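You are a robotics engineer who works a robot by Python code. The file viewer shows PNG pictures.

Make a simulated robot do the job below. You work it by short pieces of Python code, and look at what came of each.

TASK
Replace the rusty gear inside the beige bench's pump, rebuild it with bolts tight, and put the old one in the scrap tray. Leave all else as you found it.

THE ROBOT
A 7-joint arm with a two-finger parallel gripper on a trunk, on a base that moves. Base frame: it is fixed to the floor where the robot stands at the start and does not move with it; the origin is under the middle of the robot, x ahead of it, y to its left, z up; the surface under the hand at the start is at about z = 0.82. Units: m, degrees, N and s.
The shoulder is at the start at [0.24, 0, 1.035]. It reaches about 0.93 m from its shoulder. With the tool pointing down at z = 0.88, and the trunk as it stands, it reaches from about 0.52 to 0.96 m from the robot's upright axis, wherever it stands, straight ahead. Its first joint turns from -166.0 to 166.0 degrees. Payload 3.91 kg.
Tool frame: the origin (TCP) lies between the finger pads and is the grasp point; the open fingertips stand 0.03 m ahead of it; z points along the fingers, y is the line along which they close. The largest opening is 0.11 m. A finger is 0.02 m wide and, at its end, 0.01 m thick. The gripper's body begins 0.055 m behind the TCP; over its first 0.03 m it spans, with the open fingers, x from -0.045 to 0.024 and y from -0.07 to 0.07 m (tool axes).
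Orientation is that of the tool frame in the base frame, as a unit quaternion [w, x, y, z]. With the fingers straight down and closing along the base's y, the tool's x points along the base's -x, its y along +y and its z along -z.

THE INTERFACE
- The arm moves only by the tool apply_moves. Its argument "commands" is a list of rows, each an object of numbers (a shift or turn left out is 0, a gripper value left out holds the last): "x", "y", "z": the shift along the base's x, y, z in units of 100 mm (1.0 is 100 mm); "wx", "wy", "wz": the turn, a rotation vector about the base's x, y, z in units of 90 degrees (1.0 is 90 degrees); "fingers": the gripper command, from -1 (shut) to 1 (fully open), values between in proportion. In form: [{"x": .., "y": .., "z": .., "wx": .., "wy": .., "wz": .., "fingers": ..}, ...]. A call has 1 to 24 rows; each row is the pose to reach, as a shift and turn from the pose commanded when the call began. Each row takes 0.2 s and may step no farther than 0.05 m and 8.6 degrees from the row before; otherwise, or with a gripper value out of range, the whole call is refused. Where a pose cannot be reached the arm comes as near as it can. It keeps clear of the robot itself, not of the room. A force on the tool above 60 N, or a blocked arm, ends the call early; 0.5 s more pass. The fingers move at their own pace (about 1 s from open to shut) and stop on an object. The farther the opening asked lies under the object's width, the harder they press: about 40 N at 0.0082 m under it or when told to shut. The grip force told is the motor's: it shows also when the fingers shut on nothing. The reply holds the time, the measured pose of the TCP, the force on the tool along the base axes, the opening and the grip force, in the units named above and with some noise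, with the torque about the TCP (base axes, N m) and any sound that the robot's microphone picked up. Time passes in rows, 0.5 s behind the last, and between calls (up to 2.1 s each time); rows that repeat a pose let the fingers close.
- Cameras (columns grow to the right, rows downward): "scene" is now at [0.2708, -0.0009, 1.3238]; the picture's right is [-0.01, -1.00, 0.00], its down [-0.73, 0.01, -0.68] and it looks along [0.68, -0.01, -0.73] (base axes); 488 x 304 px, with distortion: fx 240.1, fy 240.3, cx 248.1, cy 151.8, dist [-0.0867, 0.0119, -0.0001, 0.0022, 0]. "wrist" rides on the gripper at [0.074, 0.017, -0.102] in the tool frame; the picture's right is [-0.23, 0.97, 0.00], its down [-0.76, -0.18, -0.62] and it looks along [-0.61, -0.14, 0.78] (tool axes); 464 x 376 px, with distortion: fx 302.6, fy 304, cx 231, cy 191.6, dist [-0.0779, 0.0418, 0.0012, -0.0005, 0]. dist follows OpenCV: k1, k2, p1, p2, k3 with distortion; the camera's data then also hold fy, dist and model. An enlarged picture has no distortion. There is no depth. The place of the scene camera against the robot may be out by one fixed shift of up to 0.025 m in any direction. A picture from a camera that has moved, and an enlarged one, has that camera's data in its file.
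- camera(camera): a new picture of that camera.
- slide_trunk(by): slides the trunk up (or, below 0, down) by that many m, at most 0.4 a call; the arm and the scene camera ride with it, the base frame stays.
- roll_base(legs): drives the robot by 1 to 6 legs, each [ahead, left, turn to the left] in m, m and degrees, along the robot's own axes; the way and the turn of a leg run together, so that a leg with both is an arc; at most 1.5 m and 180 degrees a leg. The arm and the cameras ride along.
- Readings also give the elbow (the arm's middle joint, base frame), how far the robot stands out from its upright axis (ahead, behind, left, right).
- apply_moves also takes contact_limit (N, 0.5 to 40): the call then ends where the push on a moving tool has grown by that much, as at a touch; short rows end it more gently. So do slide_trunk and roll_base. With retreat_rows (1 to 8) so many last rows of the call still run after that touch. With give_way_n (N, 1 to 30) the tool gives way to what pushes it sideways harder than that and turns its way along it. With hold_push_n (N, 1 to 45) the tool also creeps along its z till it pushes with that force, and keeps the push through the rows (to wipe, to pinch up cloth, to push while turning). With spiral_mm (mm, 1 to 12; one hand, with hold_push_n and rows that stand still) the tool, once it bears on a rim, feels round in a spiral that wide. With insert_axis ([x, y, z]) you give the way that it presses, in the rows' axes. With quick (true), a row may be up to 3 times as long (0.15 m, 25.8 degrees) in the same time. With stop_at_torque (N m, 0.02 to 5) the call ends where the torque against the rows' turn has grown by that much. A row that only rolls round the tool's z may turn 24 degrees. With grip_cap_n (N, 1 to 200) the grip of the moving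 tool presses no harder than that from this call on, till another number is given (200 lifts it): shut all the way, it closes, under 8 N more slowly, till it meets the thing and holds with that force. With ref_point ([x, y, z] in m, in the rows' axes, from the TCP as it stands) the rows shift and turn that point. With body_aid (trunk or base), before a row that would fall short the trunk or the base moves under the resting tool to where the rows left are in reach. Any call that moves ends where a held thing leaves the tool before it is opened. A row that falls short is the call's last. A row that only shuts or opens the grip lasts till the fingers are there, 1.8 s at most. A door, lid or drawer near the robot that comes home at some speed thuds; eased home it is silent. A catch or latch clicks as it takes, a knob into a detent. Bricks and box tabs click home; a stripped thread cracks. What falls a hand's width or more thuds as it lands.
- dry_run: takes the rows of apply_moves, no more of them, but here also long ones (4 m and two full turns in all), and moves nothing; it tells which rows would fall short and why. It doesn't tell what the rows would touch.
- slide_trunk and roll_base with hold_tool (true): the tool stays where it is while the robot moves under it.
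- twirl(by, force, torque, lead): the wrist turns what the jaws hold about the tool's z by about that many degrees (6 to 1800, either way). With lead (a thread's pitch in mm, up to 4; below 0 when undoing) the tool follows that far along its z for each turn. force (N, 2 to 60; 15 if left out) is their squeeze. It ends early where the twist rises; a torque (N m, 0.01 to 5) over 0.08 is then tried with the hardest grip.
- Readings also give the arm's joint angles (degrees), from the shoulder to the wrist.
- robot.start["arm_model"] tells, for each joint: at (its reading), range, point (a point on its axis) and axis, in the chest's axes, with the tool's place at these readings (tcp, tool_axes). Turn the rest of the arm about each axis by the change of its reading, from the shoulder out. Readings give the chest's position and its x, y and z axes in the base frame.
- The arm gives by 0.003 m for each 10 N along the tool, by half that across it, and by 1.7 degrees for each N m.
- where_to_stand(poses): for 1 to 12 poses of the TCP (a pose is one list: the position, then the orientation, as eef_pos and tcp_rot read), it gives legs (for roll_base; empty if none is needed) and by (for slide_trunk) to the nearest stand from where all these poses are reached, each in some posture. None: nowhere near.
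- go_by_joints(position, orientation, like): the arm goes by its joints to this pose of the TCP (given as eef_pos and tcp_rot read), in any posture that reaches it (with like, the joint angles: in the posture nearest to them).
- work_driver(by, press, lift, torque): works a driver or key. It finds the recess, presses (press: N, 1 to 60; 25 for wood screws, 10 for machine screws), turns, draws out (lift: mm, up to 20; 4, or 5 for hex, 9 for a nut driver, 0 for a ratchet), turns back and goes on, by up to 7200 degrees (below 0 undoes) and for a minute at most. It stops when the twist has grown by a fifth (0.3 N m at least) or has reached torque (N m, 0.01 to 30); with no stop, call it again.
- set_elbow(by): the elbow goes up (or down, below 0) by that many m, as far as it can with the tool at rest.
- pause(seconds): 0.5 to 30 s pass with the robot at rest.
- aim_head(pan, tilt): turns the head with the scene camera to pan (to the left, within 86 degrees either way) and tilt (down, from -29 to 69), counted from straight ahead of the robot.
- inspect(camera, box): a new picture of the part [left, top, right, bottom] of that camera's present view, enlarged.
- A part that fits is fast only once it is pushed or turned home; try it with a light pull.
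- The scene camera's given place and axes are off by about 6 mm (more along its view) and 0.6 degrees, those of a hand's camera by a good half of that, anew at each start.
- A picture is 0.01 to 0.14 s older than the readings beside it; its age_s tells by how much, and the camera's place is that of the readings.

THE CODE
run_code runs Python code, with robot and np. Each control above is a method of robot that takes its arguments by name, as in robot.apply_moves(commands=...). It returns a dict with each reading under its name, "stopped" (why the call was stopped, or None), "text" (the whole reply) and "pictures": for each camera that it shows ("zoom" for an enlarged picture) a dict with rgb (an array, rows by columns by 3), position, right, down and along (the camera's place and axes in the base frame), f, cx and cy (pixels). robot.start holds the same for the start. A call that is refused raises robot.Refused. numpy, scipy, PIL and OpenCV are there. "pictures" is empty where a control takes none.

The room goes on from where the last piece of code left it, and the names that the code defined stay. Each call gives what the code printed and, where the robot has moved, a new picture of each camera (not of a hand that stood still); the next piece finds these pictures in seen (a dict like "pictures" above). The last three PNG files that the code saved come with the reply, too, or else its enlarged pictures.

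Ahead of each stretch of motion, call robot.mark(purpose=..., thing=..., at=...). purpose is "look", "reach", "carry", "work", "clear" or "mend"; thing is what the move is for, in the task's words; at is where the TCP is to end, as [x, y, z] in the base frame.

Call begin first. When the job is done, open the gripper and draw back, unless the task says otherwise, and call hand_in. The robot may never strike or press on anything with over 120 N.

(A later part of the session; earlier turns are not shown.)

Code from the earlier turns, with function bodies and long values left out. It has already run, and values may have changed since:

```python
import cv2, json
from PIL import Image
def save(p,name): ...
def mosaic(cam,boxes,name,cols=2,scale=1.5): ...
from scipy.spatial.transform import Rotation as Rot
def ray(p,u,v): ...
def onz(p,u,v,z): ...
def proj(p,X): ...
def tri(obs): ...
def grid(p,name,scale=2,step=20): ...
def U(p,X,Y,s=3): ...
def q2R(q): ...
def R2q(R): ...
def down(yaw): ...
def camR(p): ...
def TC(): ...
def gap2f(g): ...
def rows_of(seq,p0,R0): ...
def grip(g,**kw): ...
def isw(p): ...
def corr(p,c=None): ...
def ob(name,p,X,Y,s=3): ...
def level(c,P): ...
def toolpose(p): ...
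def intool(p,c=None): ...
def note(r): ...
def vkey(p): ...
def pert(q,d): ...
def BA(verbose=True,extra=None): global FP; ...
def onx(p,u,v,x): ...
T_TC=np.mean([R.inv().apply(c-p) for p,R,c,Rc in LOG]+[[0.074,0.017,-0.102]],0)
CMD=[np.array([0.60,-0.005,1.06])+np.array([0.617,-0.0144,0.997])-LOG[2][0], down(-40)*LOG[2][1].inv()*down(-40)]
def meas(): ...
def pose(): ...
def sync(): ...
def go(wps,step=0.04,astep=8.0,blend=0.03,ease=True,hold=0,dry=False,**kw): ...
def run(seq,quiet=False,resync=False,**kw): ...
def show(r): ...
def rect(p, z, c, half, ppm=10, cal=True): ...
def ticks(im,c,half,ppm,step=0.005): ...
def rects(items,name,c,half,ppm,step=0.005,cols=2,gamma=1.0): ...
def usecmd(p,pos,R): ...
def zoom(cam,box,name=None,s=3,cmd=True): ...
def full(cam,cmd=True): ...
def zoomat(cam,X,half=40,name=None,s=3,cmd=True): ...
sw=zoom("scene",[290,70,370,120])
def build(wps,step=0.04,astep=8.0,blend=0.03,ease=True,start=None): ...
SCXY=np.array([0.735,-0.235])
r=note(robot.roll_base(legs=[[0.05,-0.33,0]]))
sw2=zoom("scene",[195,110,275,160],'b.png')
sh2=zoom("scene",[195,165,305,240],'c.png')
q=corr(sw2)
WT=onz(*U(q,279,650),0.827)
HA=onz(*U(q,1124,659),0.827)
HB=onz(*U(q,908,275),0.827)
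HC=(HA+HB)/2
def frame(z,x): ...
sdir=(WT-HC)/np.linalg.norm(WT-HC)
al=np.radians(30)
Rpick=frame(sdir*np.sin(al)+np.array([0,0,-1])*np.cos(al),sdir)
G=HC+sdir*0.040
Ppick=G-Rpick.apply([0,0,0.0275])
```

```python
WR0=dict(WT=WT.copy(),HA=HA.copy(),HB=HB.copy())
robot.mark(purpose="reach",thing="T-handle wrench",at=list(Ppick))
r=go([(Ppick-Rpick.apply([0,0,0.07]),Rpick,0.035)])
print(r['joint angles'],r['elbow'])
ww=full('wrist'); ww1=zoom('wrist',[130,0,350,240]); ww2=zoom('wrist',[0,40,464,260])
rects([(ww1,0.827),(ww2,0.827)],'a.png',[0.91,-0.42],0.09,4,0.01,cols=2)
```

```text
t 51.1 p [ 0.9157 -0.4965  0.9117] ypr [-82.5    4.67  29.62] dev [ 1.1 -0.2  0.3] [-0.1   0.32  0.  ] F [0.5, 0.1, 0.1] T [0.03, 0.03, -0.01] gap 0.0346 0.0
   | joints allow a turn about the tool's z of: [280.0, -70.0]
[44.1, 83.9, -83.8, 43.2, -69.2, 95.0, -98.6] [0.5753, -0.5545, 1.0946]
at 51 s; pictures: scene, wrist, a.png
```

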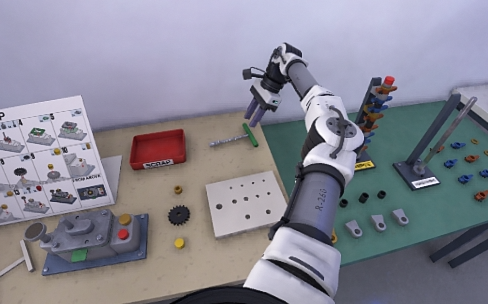

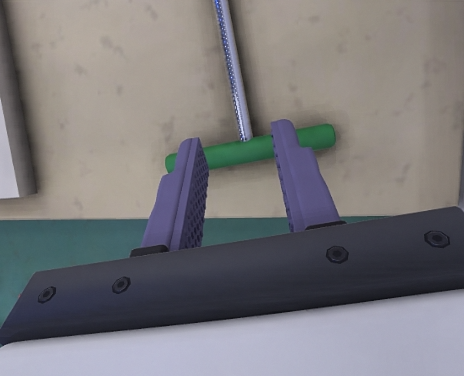

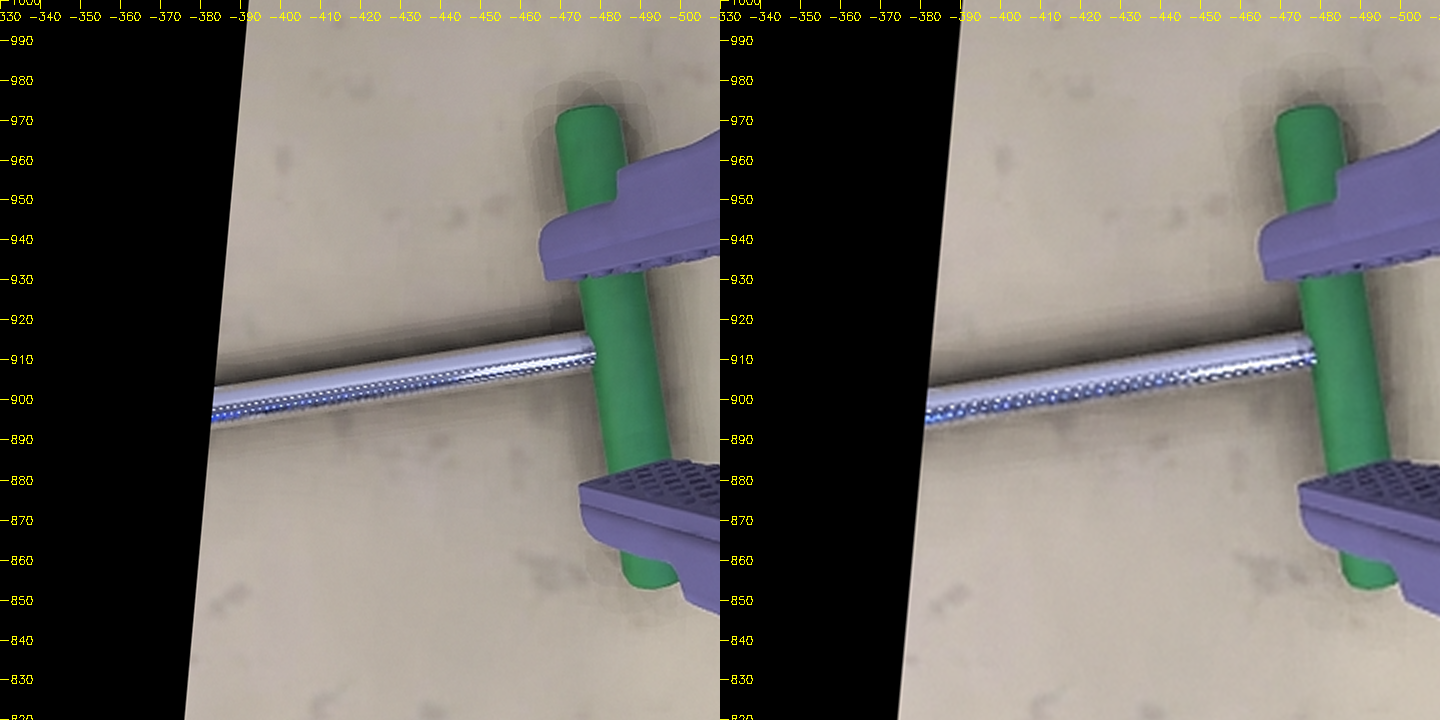

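```python
HC=np.array([0.9135,-0.4855,0.827]); a=np.radians(98.7); sdir=np.array([np.cos(a),np.sin(a),0])
Rpick=frame(sdir*np.sin(al)+np.array([0,0,-1])*np.cos(al),sdir)
G=HC+sdir*0.040; Ppick=G-Rpick.apply([0,0,0.0272])
r=go([(Ppick-Rpick.apply([0,0,0.008]),Rpick,0.03)],step=0.025)
r=go([(Ppick,Rpick,None)],step=0.004,contact_limit=4)
r=grip(0.0)
wg=zoom('wrist',[130,0,350,240],'a.png',2)
Ppick=pose()[0]
```

```text
t 52.2 p [ 0.911  -0.4631  0.8586] ypr [-82.5    4.67  29.62] dev [0.9 0.3 1.1] [-0.1   0.32  0.12] F [-0.6, -0.1, 0.3] T [0.01, 0.0, 0.01] gap 0.0299 0.0
   | joints allow a turn about the tool's z of: [280.0, -70.0]
t 53.3 p [ 0.9103 -0.4604  0.8512] ypr [-82.5    4.67  29.62] dev [ 0.8 -1.   0.7] [-0.1   0.32  0.12] F [-0.1, 0.2, 0.7] T [0.02, -0.03, -0.05] gap 0.0298 0.5
   | joints allow a turn about the tool's z of: [280.0, -70.0]
t 54.1 p [ 0.9103 -0.4604  0.8512] ypr [-82.5    4.67  29.62] dev [ 0.8 -1.   0.7] [-0.1   0.32  0.12] F [0.7, 0.0, 0.7] T [0.01, 0.02, -0.01] gap 0.0094 39.7
   | mean force: [0.14, -0.13, 0.4] | joints allow a turn about the tool's z of: [280.0, -70.0]
at 54 s; pictures: scene, wrist, a.png
```

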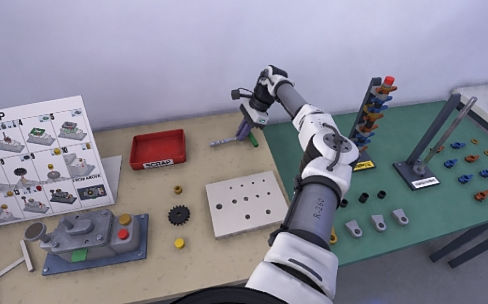

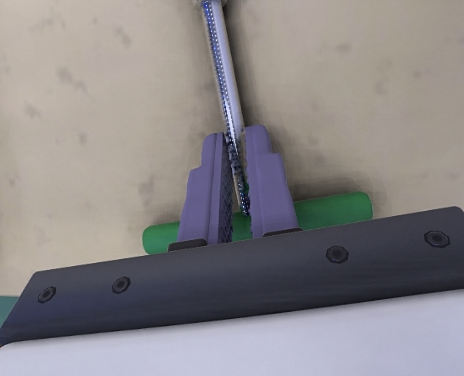

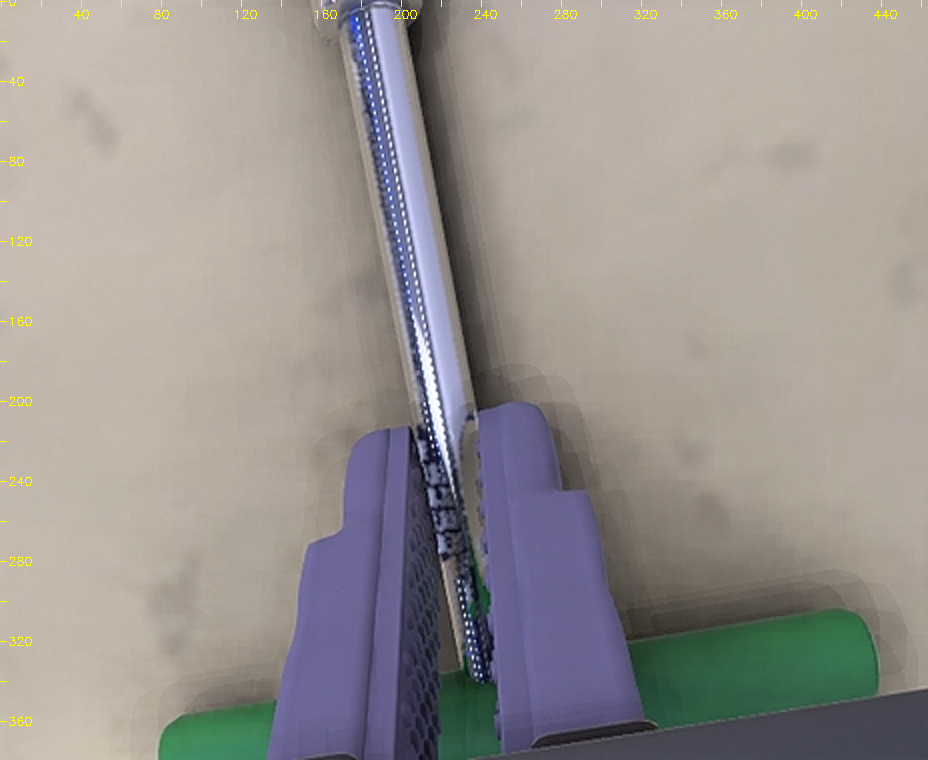

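```python
s_t=np.array([np.cos(al),0,np.sin(al)]); G_t=Rpick.inv().apply(G-Ppick); TIP_t=G_t+0.104*s_t; print(G_t,TIP_t)
HOLE=np.array([0.648,-0.343,0.839])
def Rstand(psi):
    h=np.array([np.cos(np.radians(psi)),np.sin(np.radians(psi)),0]); z=h*np.cos(al)+np.array([0,0,-1])*np.sin(al)
    return frame(z,[0,0,-1])
RS=Rstand(115)
rv=(RS*Rpick.inv()).as_rotvec(); print(np.degrees(np.linalg.norm(rv)),rv/np.linalg.norm(rv)@Rpick.apply([0,0,1]))
Gend=HOLE+[0,0,0.104+0.012]
def wp(Gp,f): 
    R=Rot.from_rotvec(rv*f)*Rpick; return (np.array(Gp)-R.apply(G_t),R,None)
wps=[wp(G+[0,0,0.05],0),wp([0.87,-0.44,0.94],0.25),wp([0.78,-0.40,0.985],0.6),wp(Gend+[0.01,-0.005,0.025],0.95),wp(Gend,1)]
seq=build(wps,step=0.03,blend=0.015)
def campic(pos,R):
    p=dict(ww); p.pop('raw',None); return corr(usecmd(p,pos,R))
for i,(p,R,f) in enumerate(seq): print(i,p,(p+R.apply(TIP_t)).round(3),proj(campic(p,R),HOLE).round(0),(p+R.apply(T_TC)).round(3))
go(wps,step=0.03,blend=0.015,dry=True)
```

```text
[-0.     -0.      0.0272] [ 0.0901 -0.      0.0792]
168.49366235539853 0.9610109211077169
0 [ 0.9095 -0.4594  0.8668] [ 0.892 -0.343  0.843] [-268.  -37.] [ 0.924 -0.444  0.992]
1 [ 0.9093 -0.4594  0.8963] [ 0.892 -0.343  0.873] [-154.    6.] [ 0.924 -0.444  1.021]
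2 [ 0.9037 -0.4581  0.9119] [ 0.895 -0.341  0.886] [-70.  61.] [ 0.931 -0.442  1.035]
3 [ 0.8977 -0.4568  0.9236] [ 0.897 -0.34   0.895] [-16.  94.] [ 0.938 -0.44   1.043]
4 [ 0.8917 -0.4555  0.9353] [ 0.9   -0.34   0.903] [ 27. 116.] [ 0.944 -0.44   1.05 ]
5 [ 0.8856 -0.4541  0.9469] [ 0.902 -0.341  0.911] [ 64. 130.] [ 0.95  -0.441  1.055]
6 [ 0.8796 -0.4528  0.9586] [ 0.903 -0.343  0.917] [ 98. 138.] [ 0.955 -0.444  1.06 ]
7 [ 0.8704 -0.4492  0.9665] [ 0.9   -0.343  0.92 ] [129. 143.] [ 0.956 -0.445  1.06 ]
8 [ 0.859  -0.4443  0.9719] [ 0.894 -0.342  0.919] [157. 144.] [ 0.953 -0.446  1.057]
9 [ 0.8477 -0.4394  0.9773] [ 0.887 -0.343  0.918] [184. 142.] [ 0.948 -0.448  1.054]
10 [ 0.8364 -0.4344  0.9827] [ 0.879 -0.343  0.917] [209. 137.] [ 0.943 -0.451  1.05 ]
11 [ 0.8251 -0.4295  0.9881] [ 0.87  -0.345  0.916] [232. 128.] [ 0.935 -0.455  1.046]
12 [ 0.8138 -0.4246  0.9935] [ 0.859 -0.346  0.915] [254. 116.] [ 0.926 -0.459  1.042]
13 [ 0.8025 -0.4196  0.999 ] [ 0.847 -0.348  0.914] [275. 100.] [ 0.915 -0.464  1.038]
14 [ 0.7904 -0.4145  1.0034] [ 0.834 -0.35   0.912] [292.  81.] [ 0.901 -0.469  1.033]
15 [ 0.774  -0.4083  1.0023] [ 0.814 -0.35   0.906] [306.  60.] [ 0.881 -0.472  1.024]
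16 [ 0.7575 -0.4021  1.001 ] [ 0.794 -0.35   0.899] [315.  35.] [ 0.86  -0.476  1.015]
17 [ 0.741  -0.3959  0.9997] [ 0.772 -0.35   0.893] [319.   6.] [ 0.837 -0.479  1.006]
18 [ 0.7245 -0.3897  0.9984] [ 0.75  -0.35   0.888] [317. -26.] [ 0.812 -0.481  0.999]
19 [ 0.708  -0.3835  0.9971] [ 0.727 -0.349  0.884] [305. -62.] [ 0.786 -0.483  0.992]
20 [ 0.6915 -0.3773  0.9958] [ 0.702 -0.348  0.88 ] [282. -98.] [ 0.759 -0.484  0.987]
21 [ 0.675  -0.3711  0.9945] [ 0.678 -0.345  0.877] [ 245. -132.] [ 0.731 -0.484  0.983]
22 [ 0.6625 -0.3662  0.9793] [ 0.657 -0.344  0.862] [ 206. -117.] [ 0.706 -0.485  0.967]
23 [ 0.658  -0.3643  0.9686] [ 0.648 -0.343  0.851] [191. -96.] [ 0.696 -0.485  0.956]
24 rows: every row is in reach
at 54 s; pictures: scene, wrist
```

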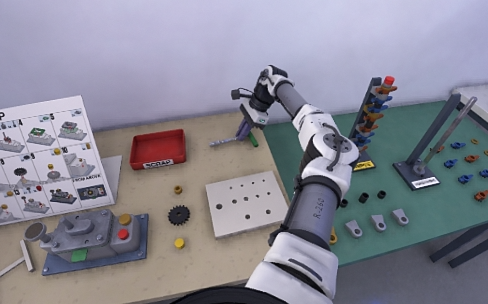

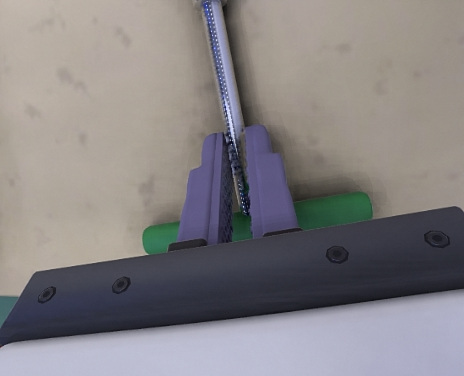

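```python
robot.mark(purpose="carry",thing="T-handle wrench to the holder's hole, to regrip it",at=list(seq[-1][0]))
r=run(seq[:15]); print(r['joint angles'],r['elbow'])
wh=zoom('wrist',[130,0,350,240],'a.png',2)
wh1=zoomat('wrist',HOLE,50); wh2=zoom('wrist',[100,0,330,180])
sh3=zoom("scene",[195,165,305,240])
rects([(wh1,0.839),(sh3,0.839)],'b.png',HOLE,0.03,10,0.005,cols=2)
rects([(wh2,0.839),(sh3,0.839)],'c.png',[0.66,-0.41],0.09,4,0.01,cols=2)
```

```text
t 57.5 p [ 0.7902 -0.4149  1.0025] ypr [174.49  27.49  39.86] dev [-0.2 -0.4 -0.9] [ 0.15  0.42 -0.29] F [0.3, 0.7, -0.9] T [-0.04, -0.02, -0.02] gap 0.0094 39.9
   | joints allow a turn about the tool's z of: [180.0, -200.0]
[54.2, 92.6, -91.7, 71.1, -42.4, 105.5, 18.4] [0.5305, -0.6042, 1.1466]
at 58 s; pictures: scene, wrist, a.png, b.png, c.png
```

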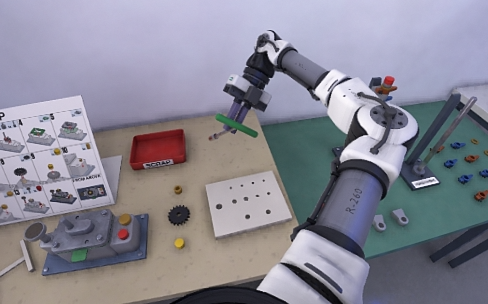

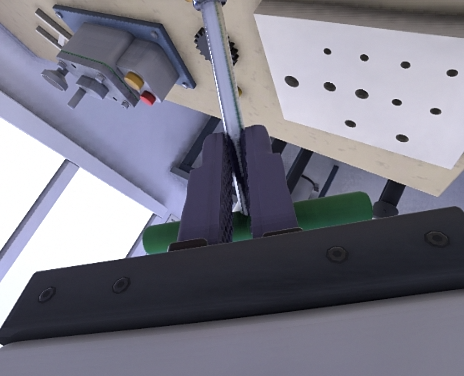

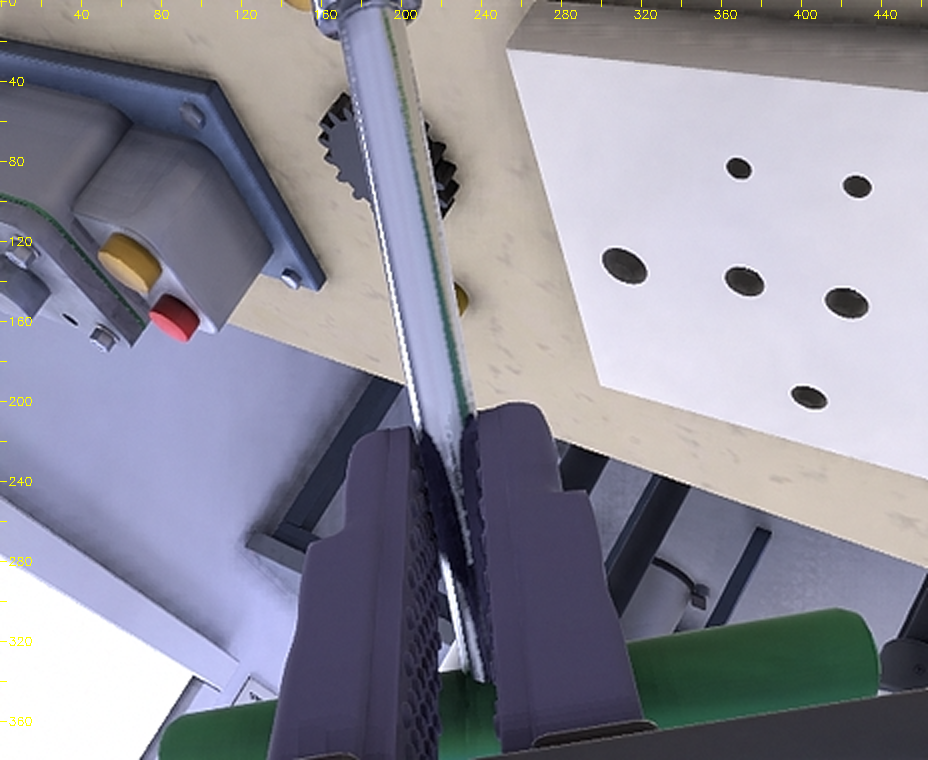

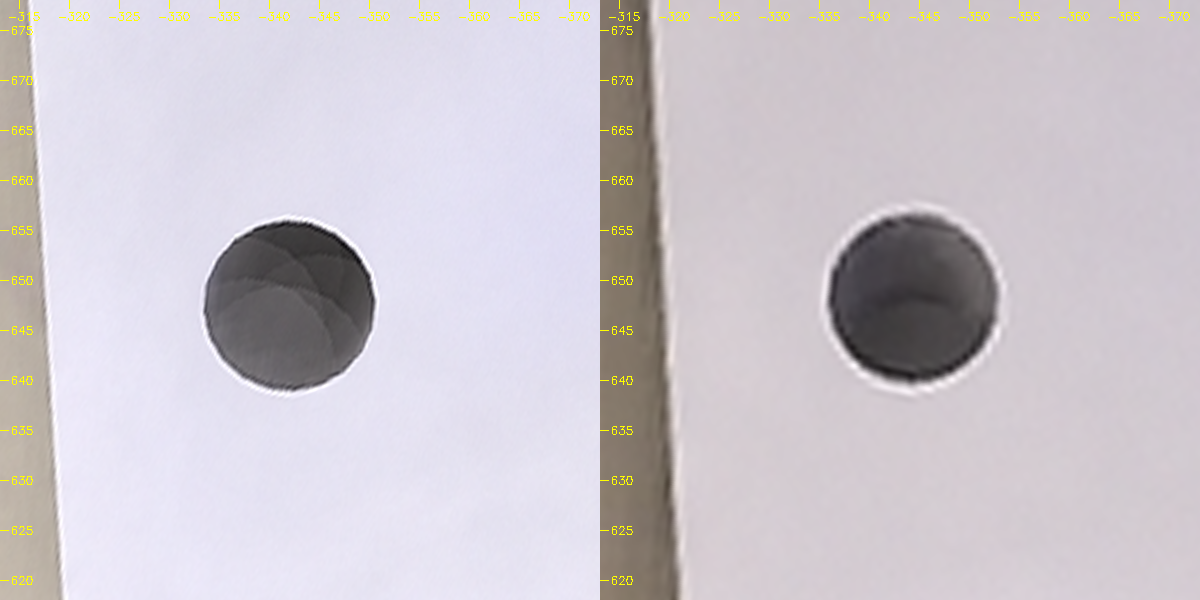

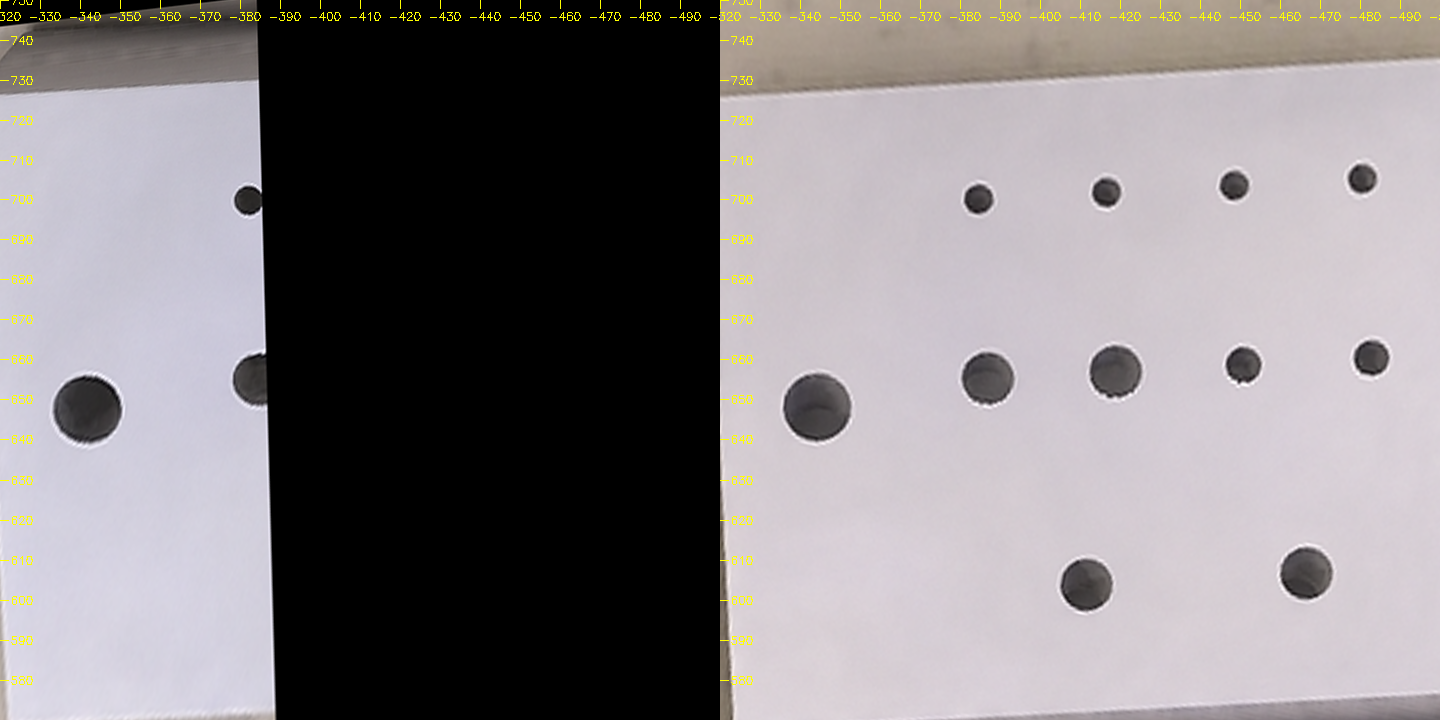

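```python
wh3=zoom('wrist',[250,20,464,190])
z=zoom('wrist',[130,180,207,242]); Image.fromarray(cv2.resize(np.asarray(z['rgb'])[::-1,::-1].astype(np.uint8),None,fx=2.5,fy=2.5,interpolation=cv2.INTER_CUBIC)).save('a.png')
print(ray(corr(full('wrist')),172,217))
z=zoom('wrist',[260,130,464,240]); Image.fromarray(cv2.resize(np.asarray(z['rgb'])[::-1,::-1].astype(np.uint8),None,fx=2,fy=2,interpolation=cv2.INTER_CUBIC)).save('b.png')
rects([(wh3,0.839),(sh3,0.839)],'c.png',[0.66,-0.41],0.09,4,0.01,cols=2)
```

```text
(array([ 0.9063, -0.4682,  1.035 ]), array([-0.8457,  0.5329, -0.0296]))
at 58 s; pictures: a.png, b.png, c.png
```

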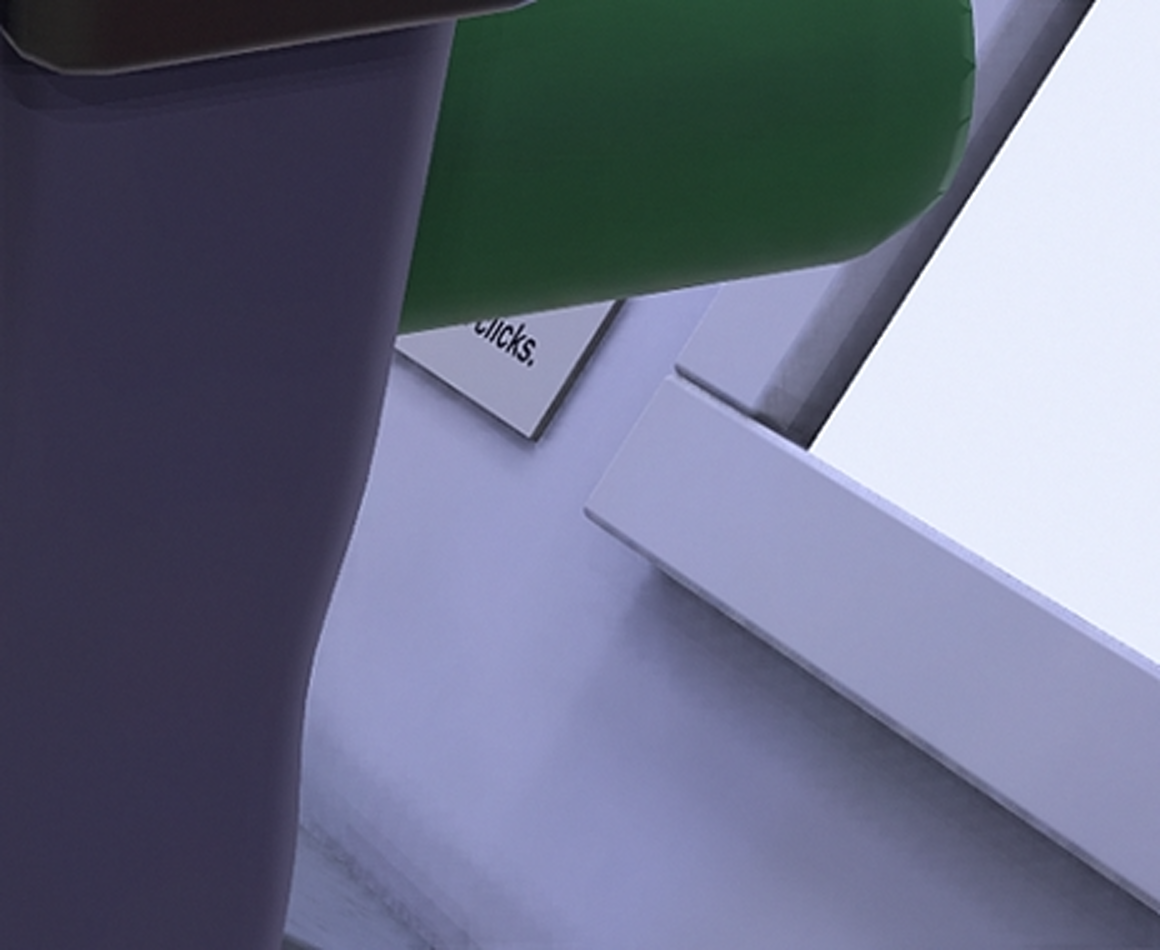

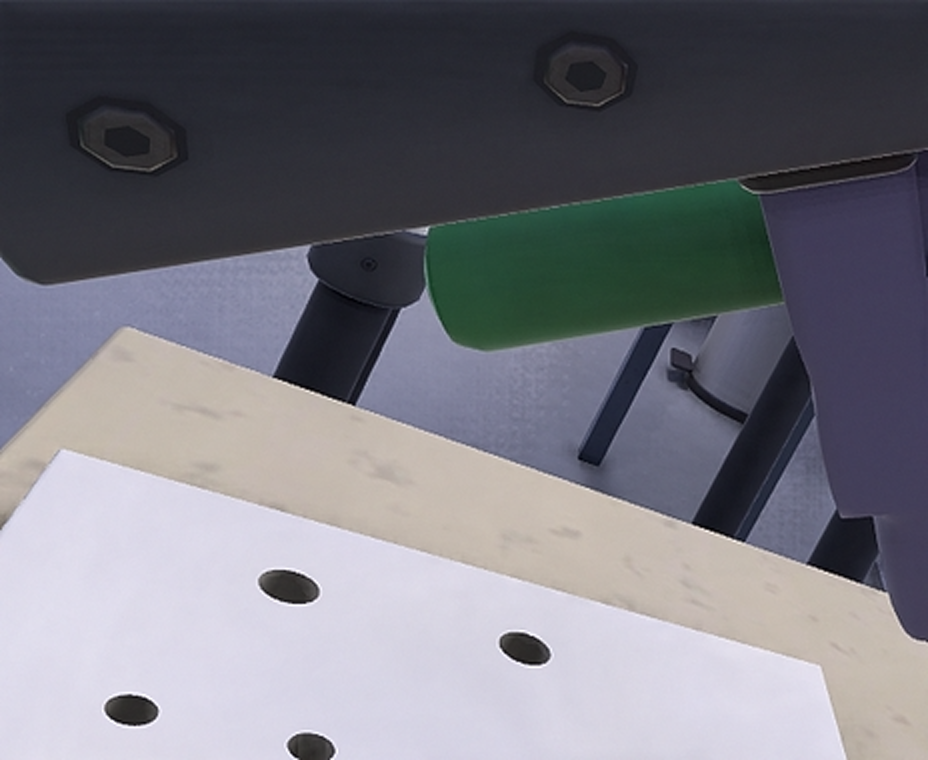

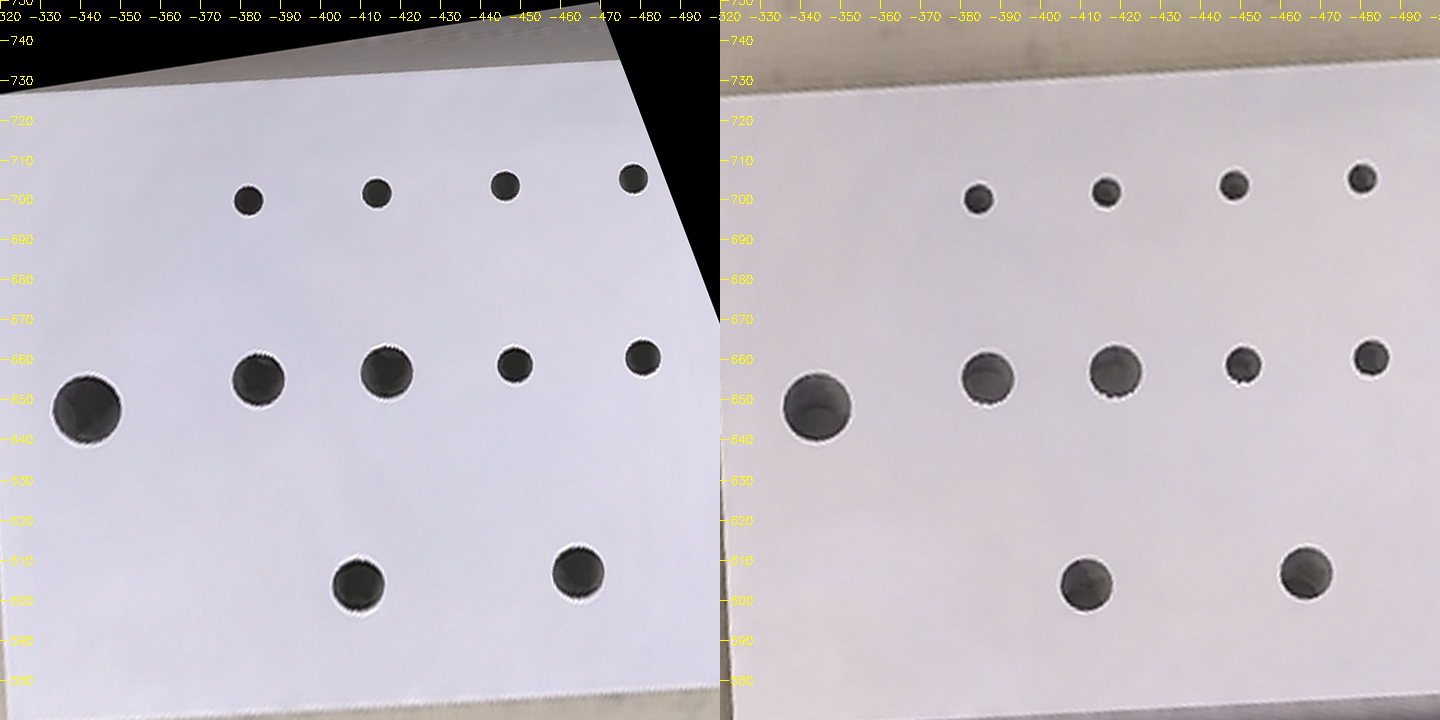

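```python
HOLE=np.array([0.6477,-0.342,0.839])
BH=[np.array(a) for a in ((0.6999,-0.3822),(0.7016,-0.4142),(0.7034,-0.4463),(0.7052,-0.4783))]
Gend=HOLE+[0,0,0.104+0.006]
r=go([wp(Gend+[0.01,-0.005,0.025],0.95),wp(Gend,1)],step=0.03,blend=0.015); print(r['joint angles'],r['elbow'])
sv=zoomat('scene',HOLE+[0,0,0.01],40,'a.png')
sv2=zoomat('scene',HOLE+[0,0,0.07],70,'b.png')
wv=zoom('wrist',[130,0,350,240],'c.png',2)
p,R=pose(); off=np.array([0.0004,-0.0023,0])
for s in (0,0.033,0.136,0.144): print(s,(proj(corr(sv2),p+R.apply(TIP_t-s*s_t)+off)+.5)*3-.5,(proj(corr(sv),p+R.apply(TIP_t-s*s_t)+off)+.5)*3-.5)
print((proj(corr(sv),HOLE+off)+.5)*3-.5)
```

```text
t 60.0 p [ 0.6576 -0.364   0.9618] ypr [102.98  21.14  57.67] dev [-0.  -0.7 -0.8] [ 0.12 -0.06 -0.35] F [0.3, -0.9, -1.8] T [-0.05, -0.01, 0.01] gap 0.0094 39.8
   | joints allow a turn about the tool's z of: [120.0, -280.0]
[74.9, 97.9, -106.1, 106.7, -24.4, 76.7, 77.1] [0.4155, -0.6654, 1.174]
0 [774.5208 587.1531] [757.2646 466.7437]
0.033 [763.1276 517.8092] [737.1576 344.3636]
0.136 [720.8187 260.2991] [ 662.4897 -110.0976]
0.144 [717.0179 237.1655] [ 655.7819 -150.9244]
[760.7544 487.984 ]
at 60 s; pictures: scene, wrist, a.png, b.png, c.png
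```

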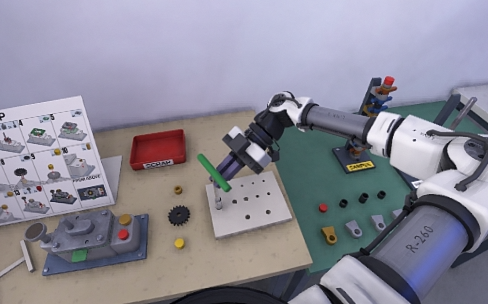

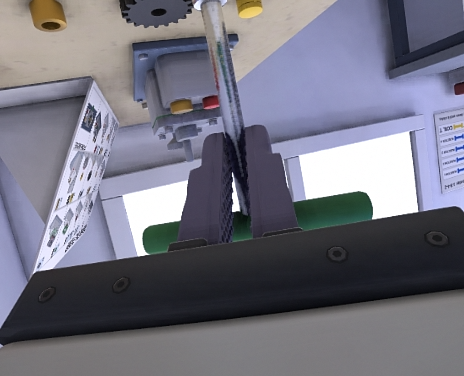

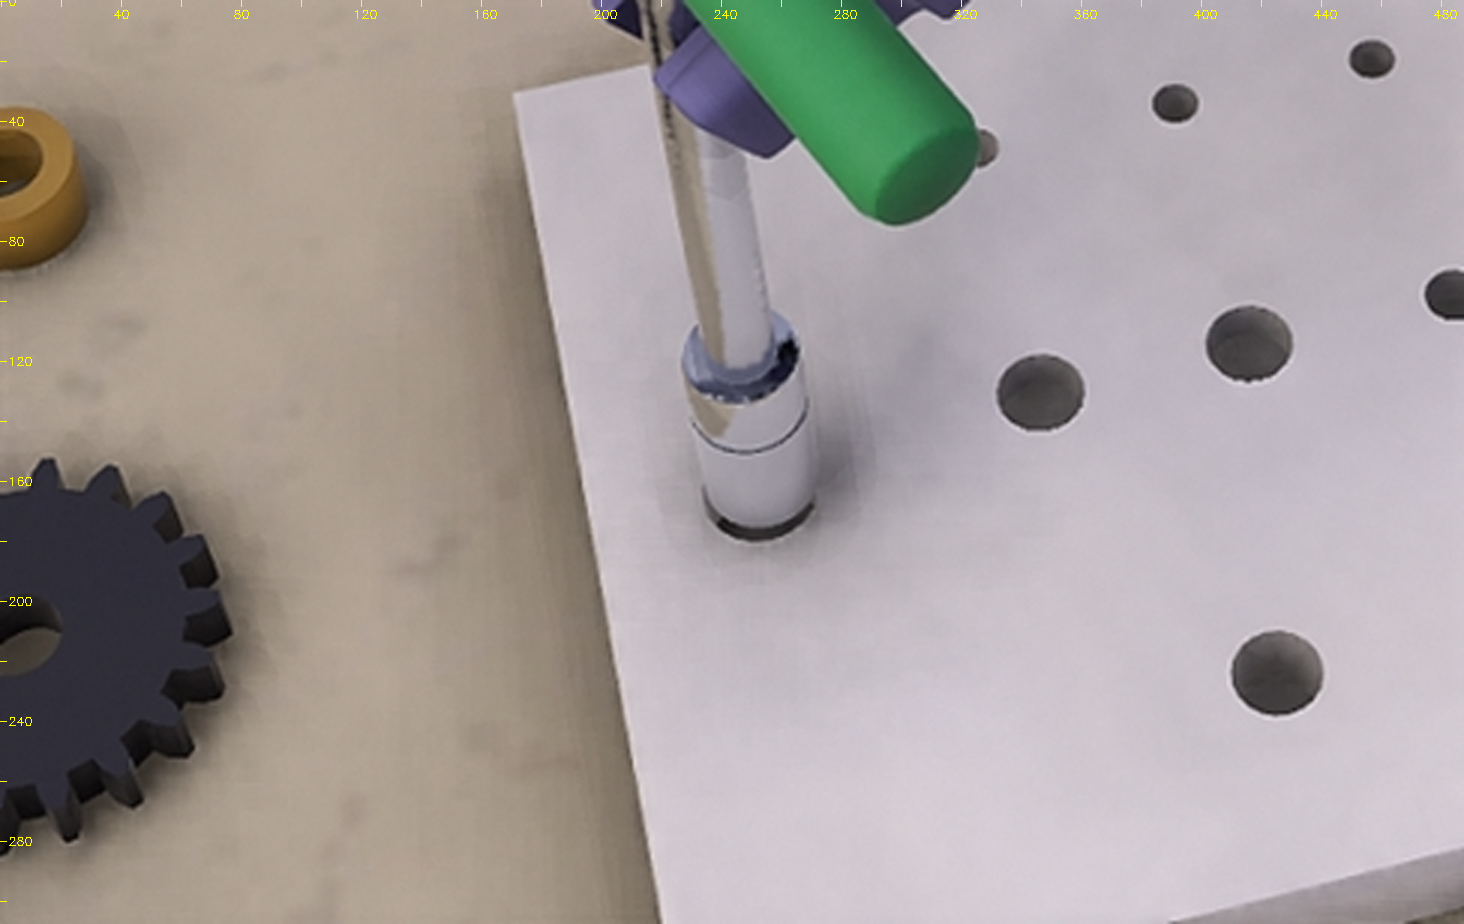

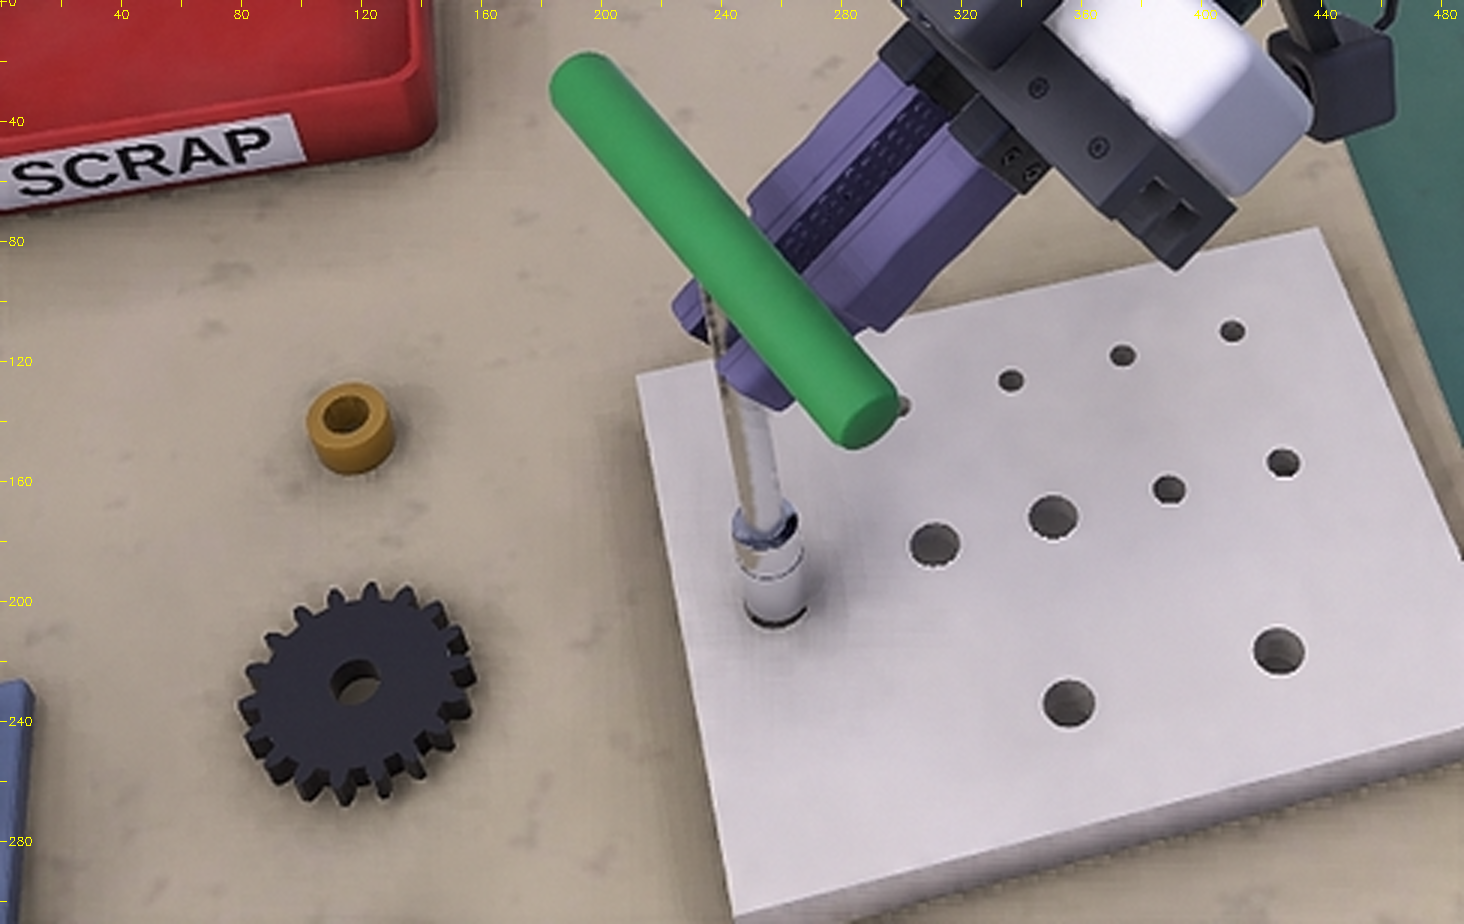

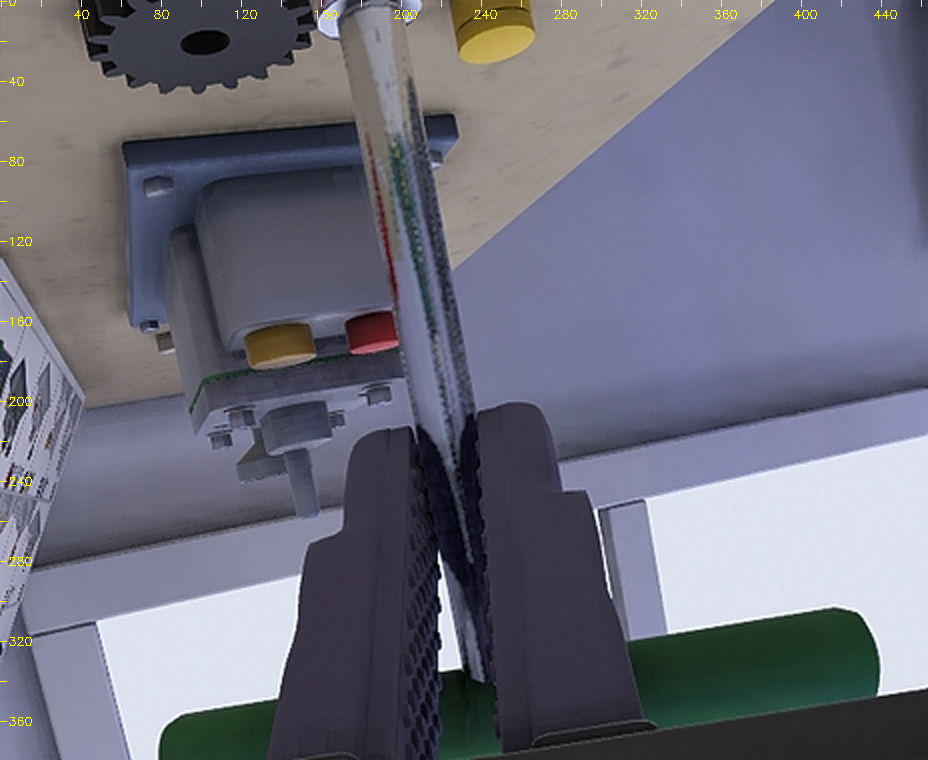

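```python
wv2=zoom('wrist',[170,0,247,62],'a.png',2)
def flip(z,name,s=2): Image.fromarray(cv2.resize(np.asarray(z['rgb'])[::-1,::-1].astype(np.uint8),None,fx=s,fy=s,interpolation=cv2.INTER_CUBIC)).save(name)
flip(zoom('wrist',[0,60,180,280]),'b.png'); flip(zoom('wrist',[330,0,464,220]),'c.png')
```

```text
at 60 s; pictures: a.png, b.png, c.png
```

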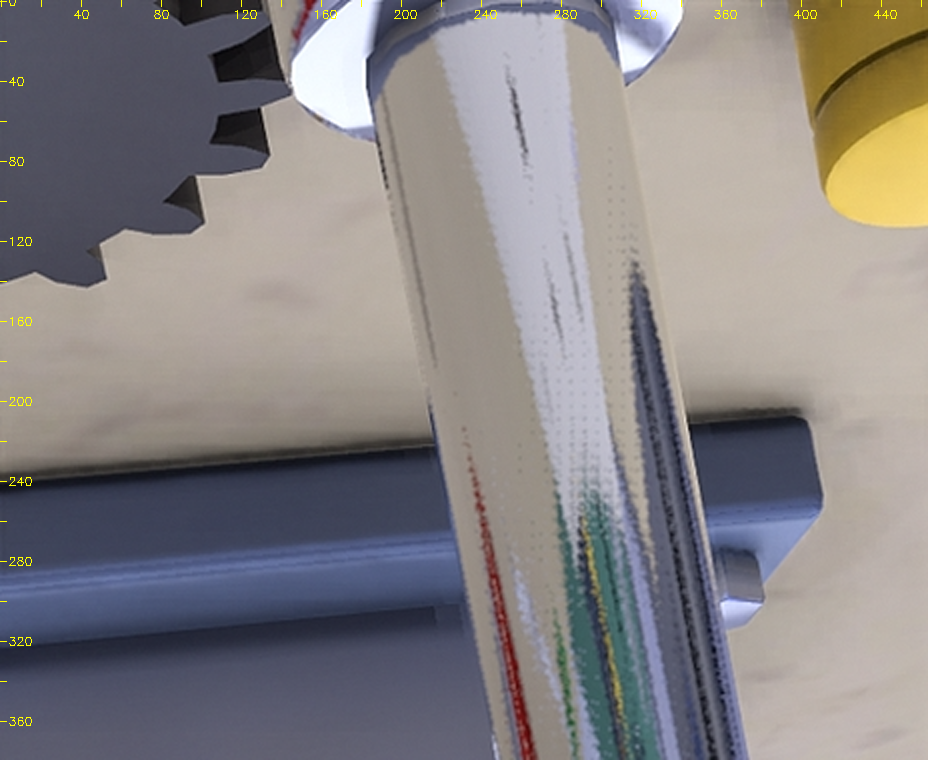

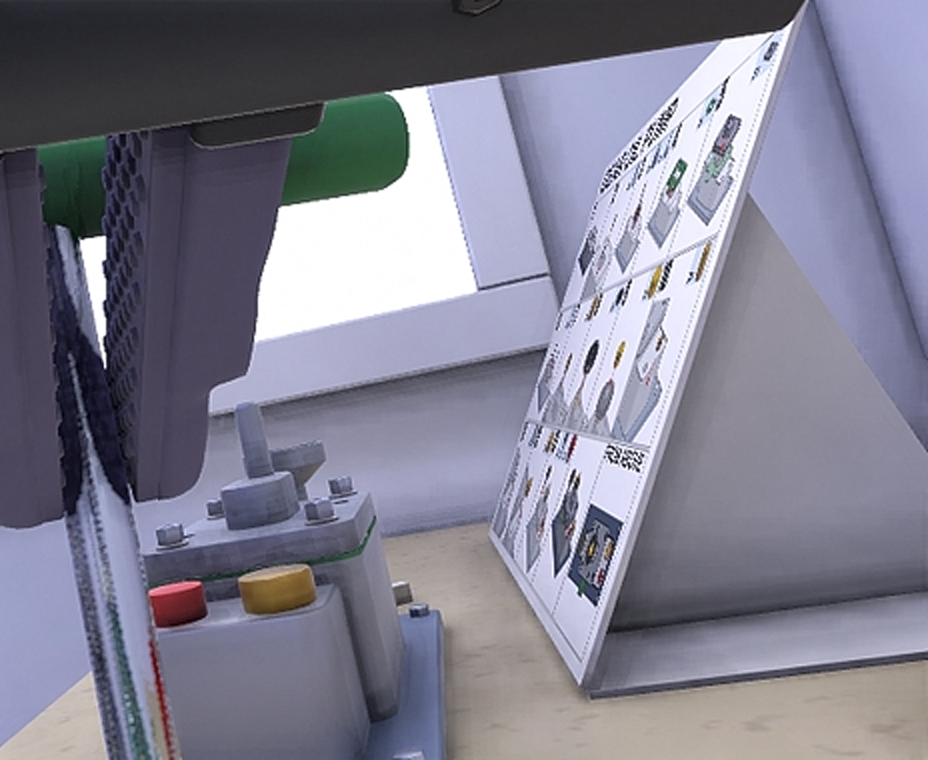

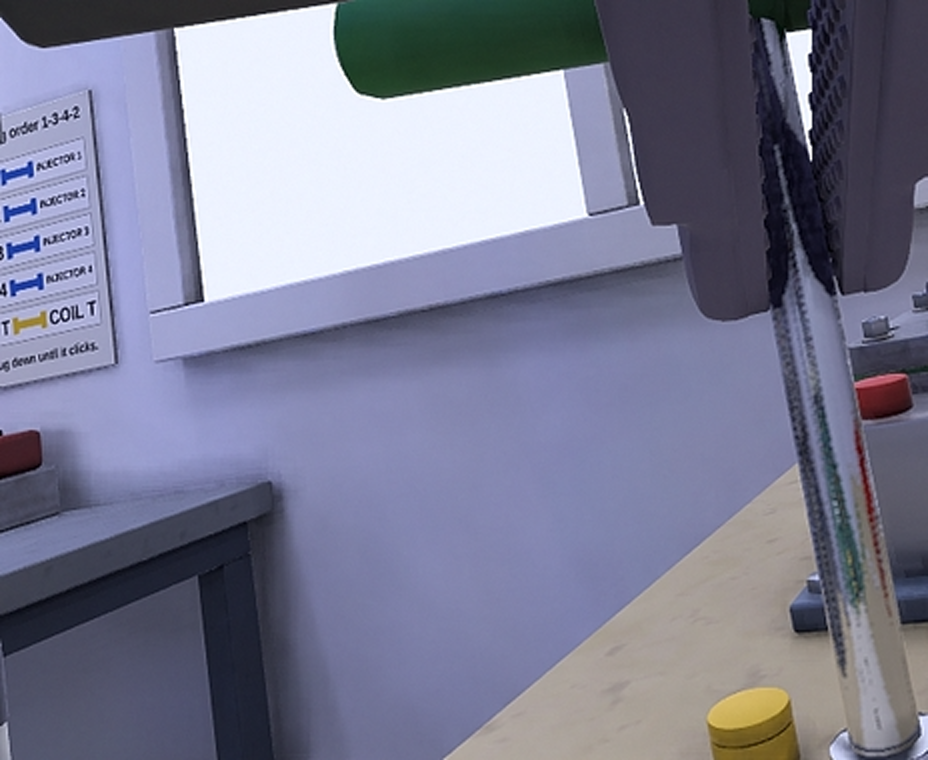

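```python
qs=corr(sv); qs['position']=qs['position']-off
X,e=tri([U(corr(wv2),490,48,2),U(qs,741,356)]); print(X,e,'pred',p+R.apply(TIP_t-0.033*s_t))
for z in (0.842,0.843,0.844,0.845): print(z,onz(*U(qs,757,528),z)+[0.008,0,0])
print('hole front',onz(*U(qs,759,541),0.839)+[0.0085,0,0])
qs2=corr(sv2); qs2['position']=qs2['position']-off
for z in (0.986,0.988,0.99): a=onz(*U(qs2,862,406),z); b=onz(*U(qs2,586,84),z); print(a,b,(a+b)/2,np.linalg.norm(a-b))
```

```text
[ 0.6469 -0.3419  0.8773] [0.69, 0.69] pred [ 0.6477 -0.342   0.878 ]
0.842 [ 0.6476 -0.3406  0.842 ]
0.843 [ 0.647  -0.3406  0.843 ]
0.844 [ 0.6465 -0.3406  0.844 ]
0.845 [ 0.6459 -0.3407  0.845 ]
hole front [ 0.6477 -0.3406  0.839 ]
[ 0.6009 -0.3655  0.986 ] [ 0.7001 -0.3182  0.986 ] [ 0.6505 -0.3419  0.986 ] 0.10987157329367611
[ 0.5995 -0.3654  0.988 ] [ 0.6982 -0.3183  0.988 ] [ 0.6489 -0.3419  0.988 ] 0.10933936519076994
[ 0.5982 -0.3653  0.99  ] [ 0.6964 -0.3185  0.99  ] [ 0.6473 -0.3419  0.99  ] 0.10880715708786388
at 60 s; pictures: none, as the robot has not moved
```

```python
p,R=pose()
r=go([(p+[0.0008,0,-0.002],None,None),(p+[0.0008,0,-0.026],None,None)],step=0.003,blend=0,contact_limit=4)
p,R=pose(); print('tip',p+R.apply(TIP_t))
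sv=zoomat('scene',HOLE+[0,0,0.06],60,'a.png')
```

```text
t 61.3 p [ 0.6585 -0.3636  0.9579] ypr [103.    21.26  57.77] dev [ 0.1 -0.3  0. ] [ 0.22 -0.01 -0.24] F [-0.2, -0.9, -0.5] T [-0.02, 0.02, 0.01] gap 0.0094 40.2
   | joints allow a turn about the tool's z of: [120.0, -280.0] | stopped in row 4: the force on the tool changed by as much as was asked; the commanded pose now lies on the row's line, as far along as the tool got
tip [ 0.6485 -0.342   0.8403]
at 61 s; pictures: scene, wrist, a.png
```

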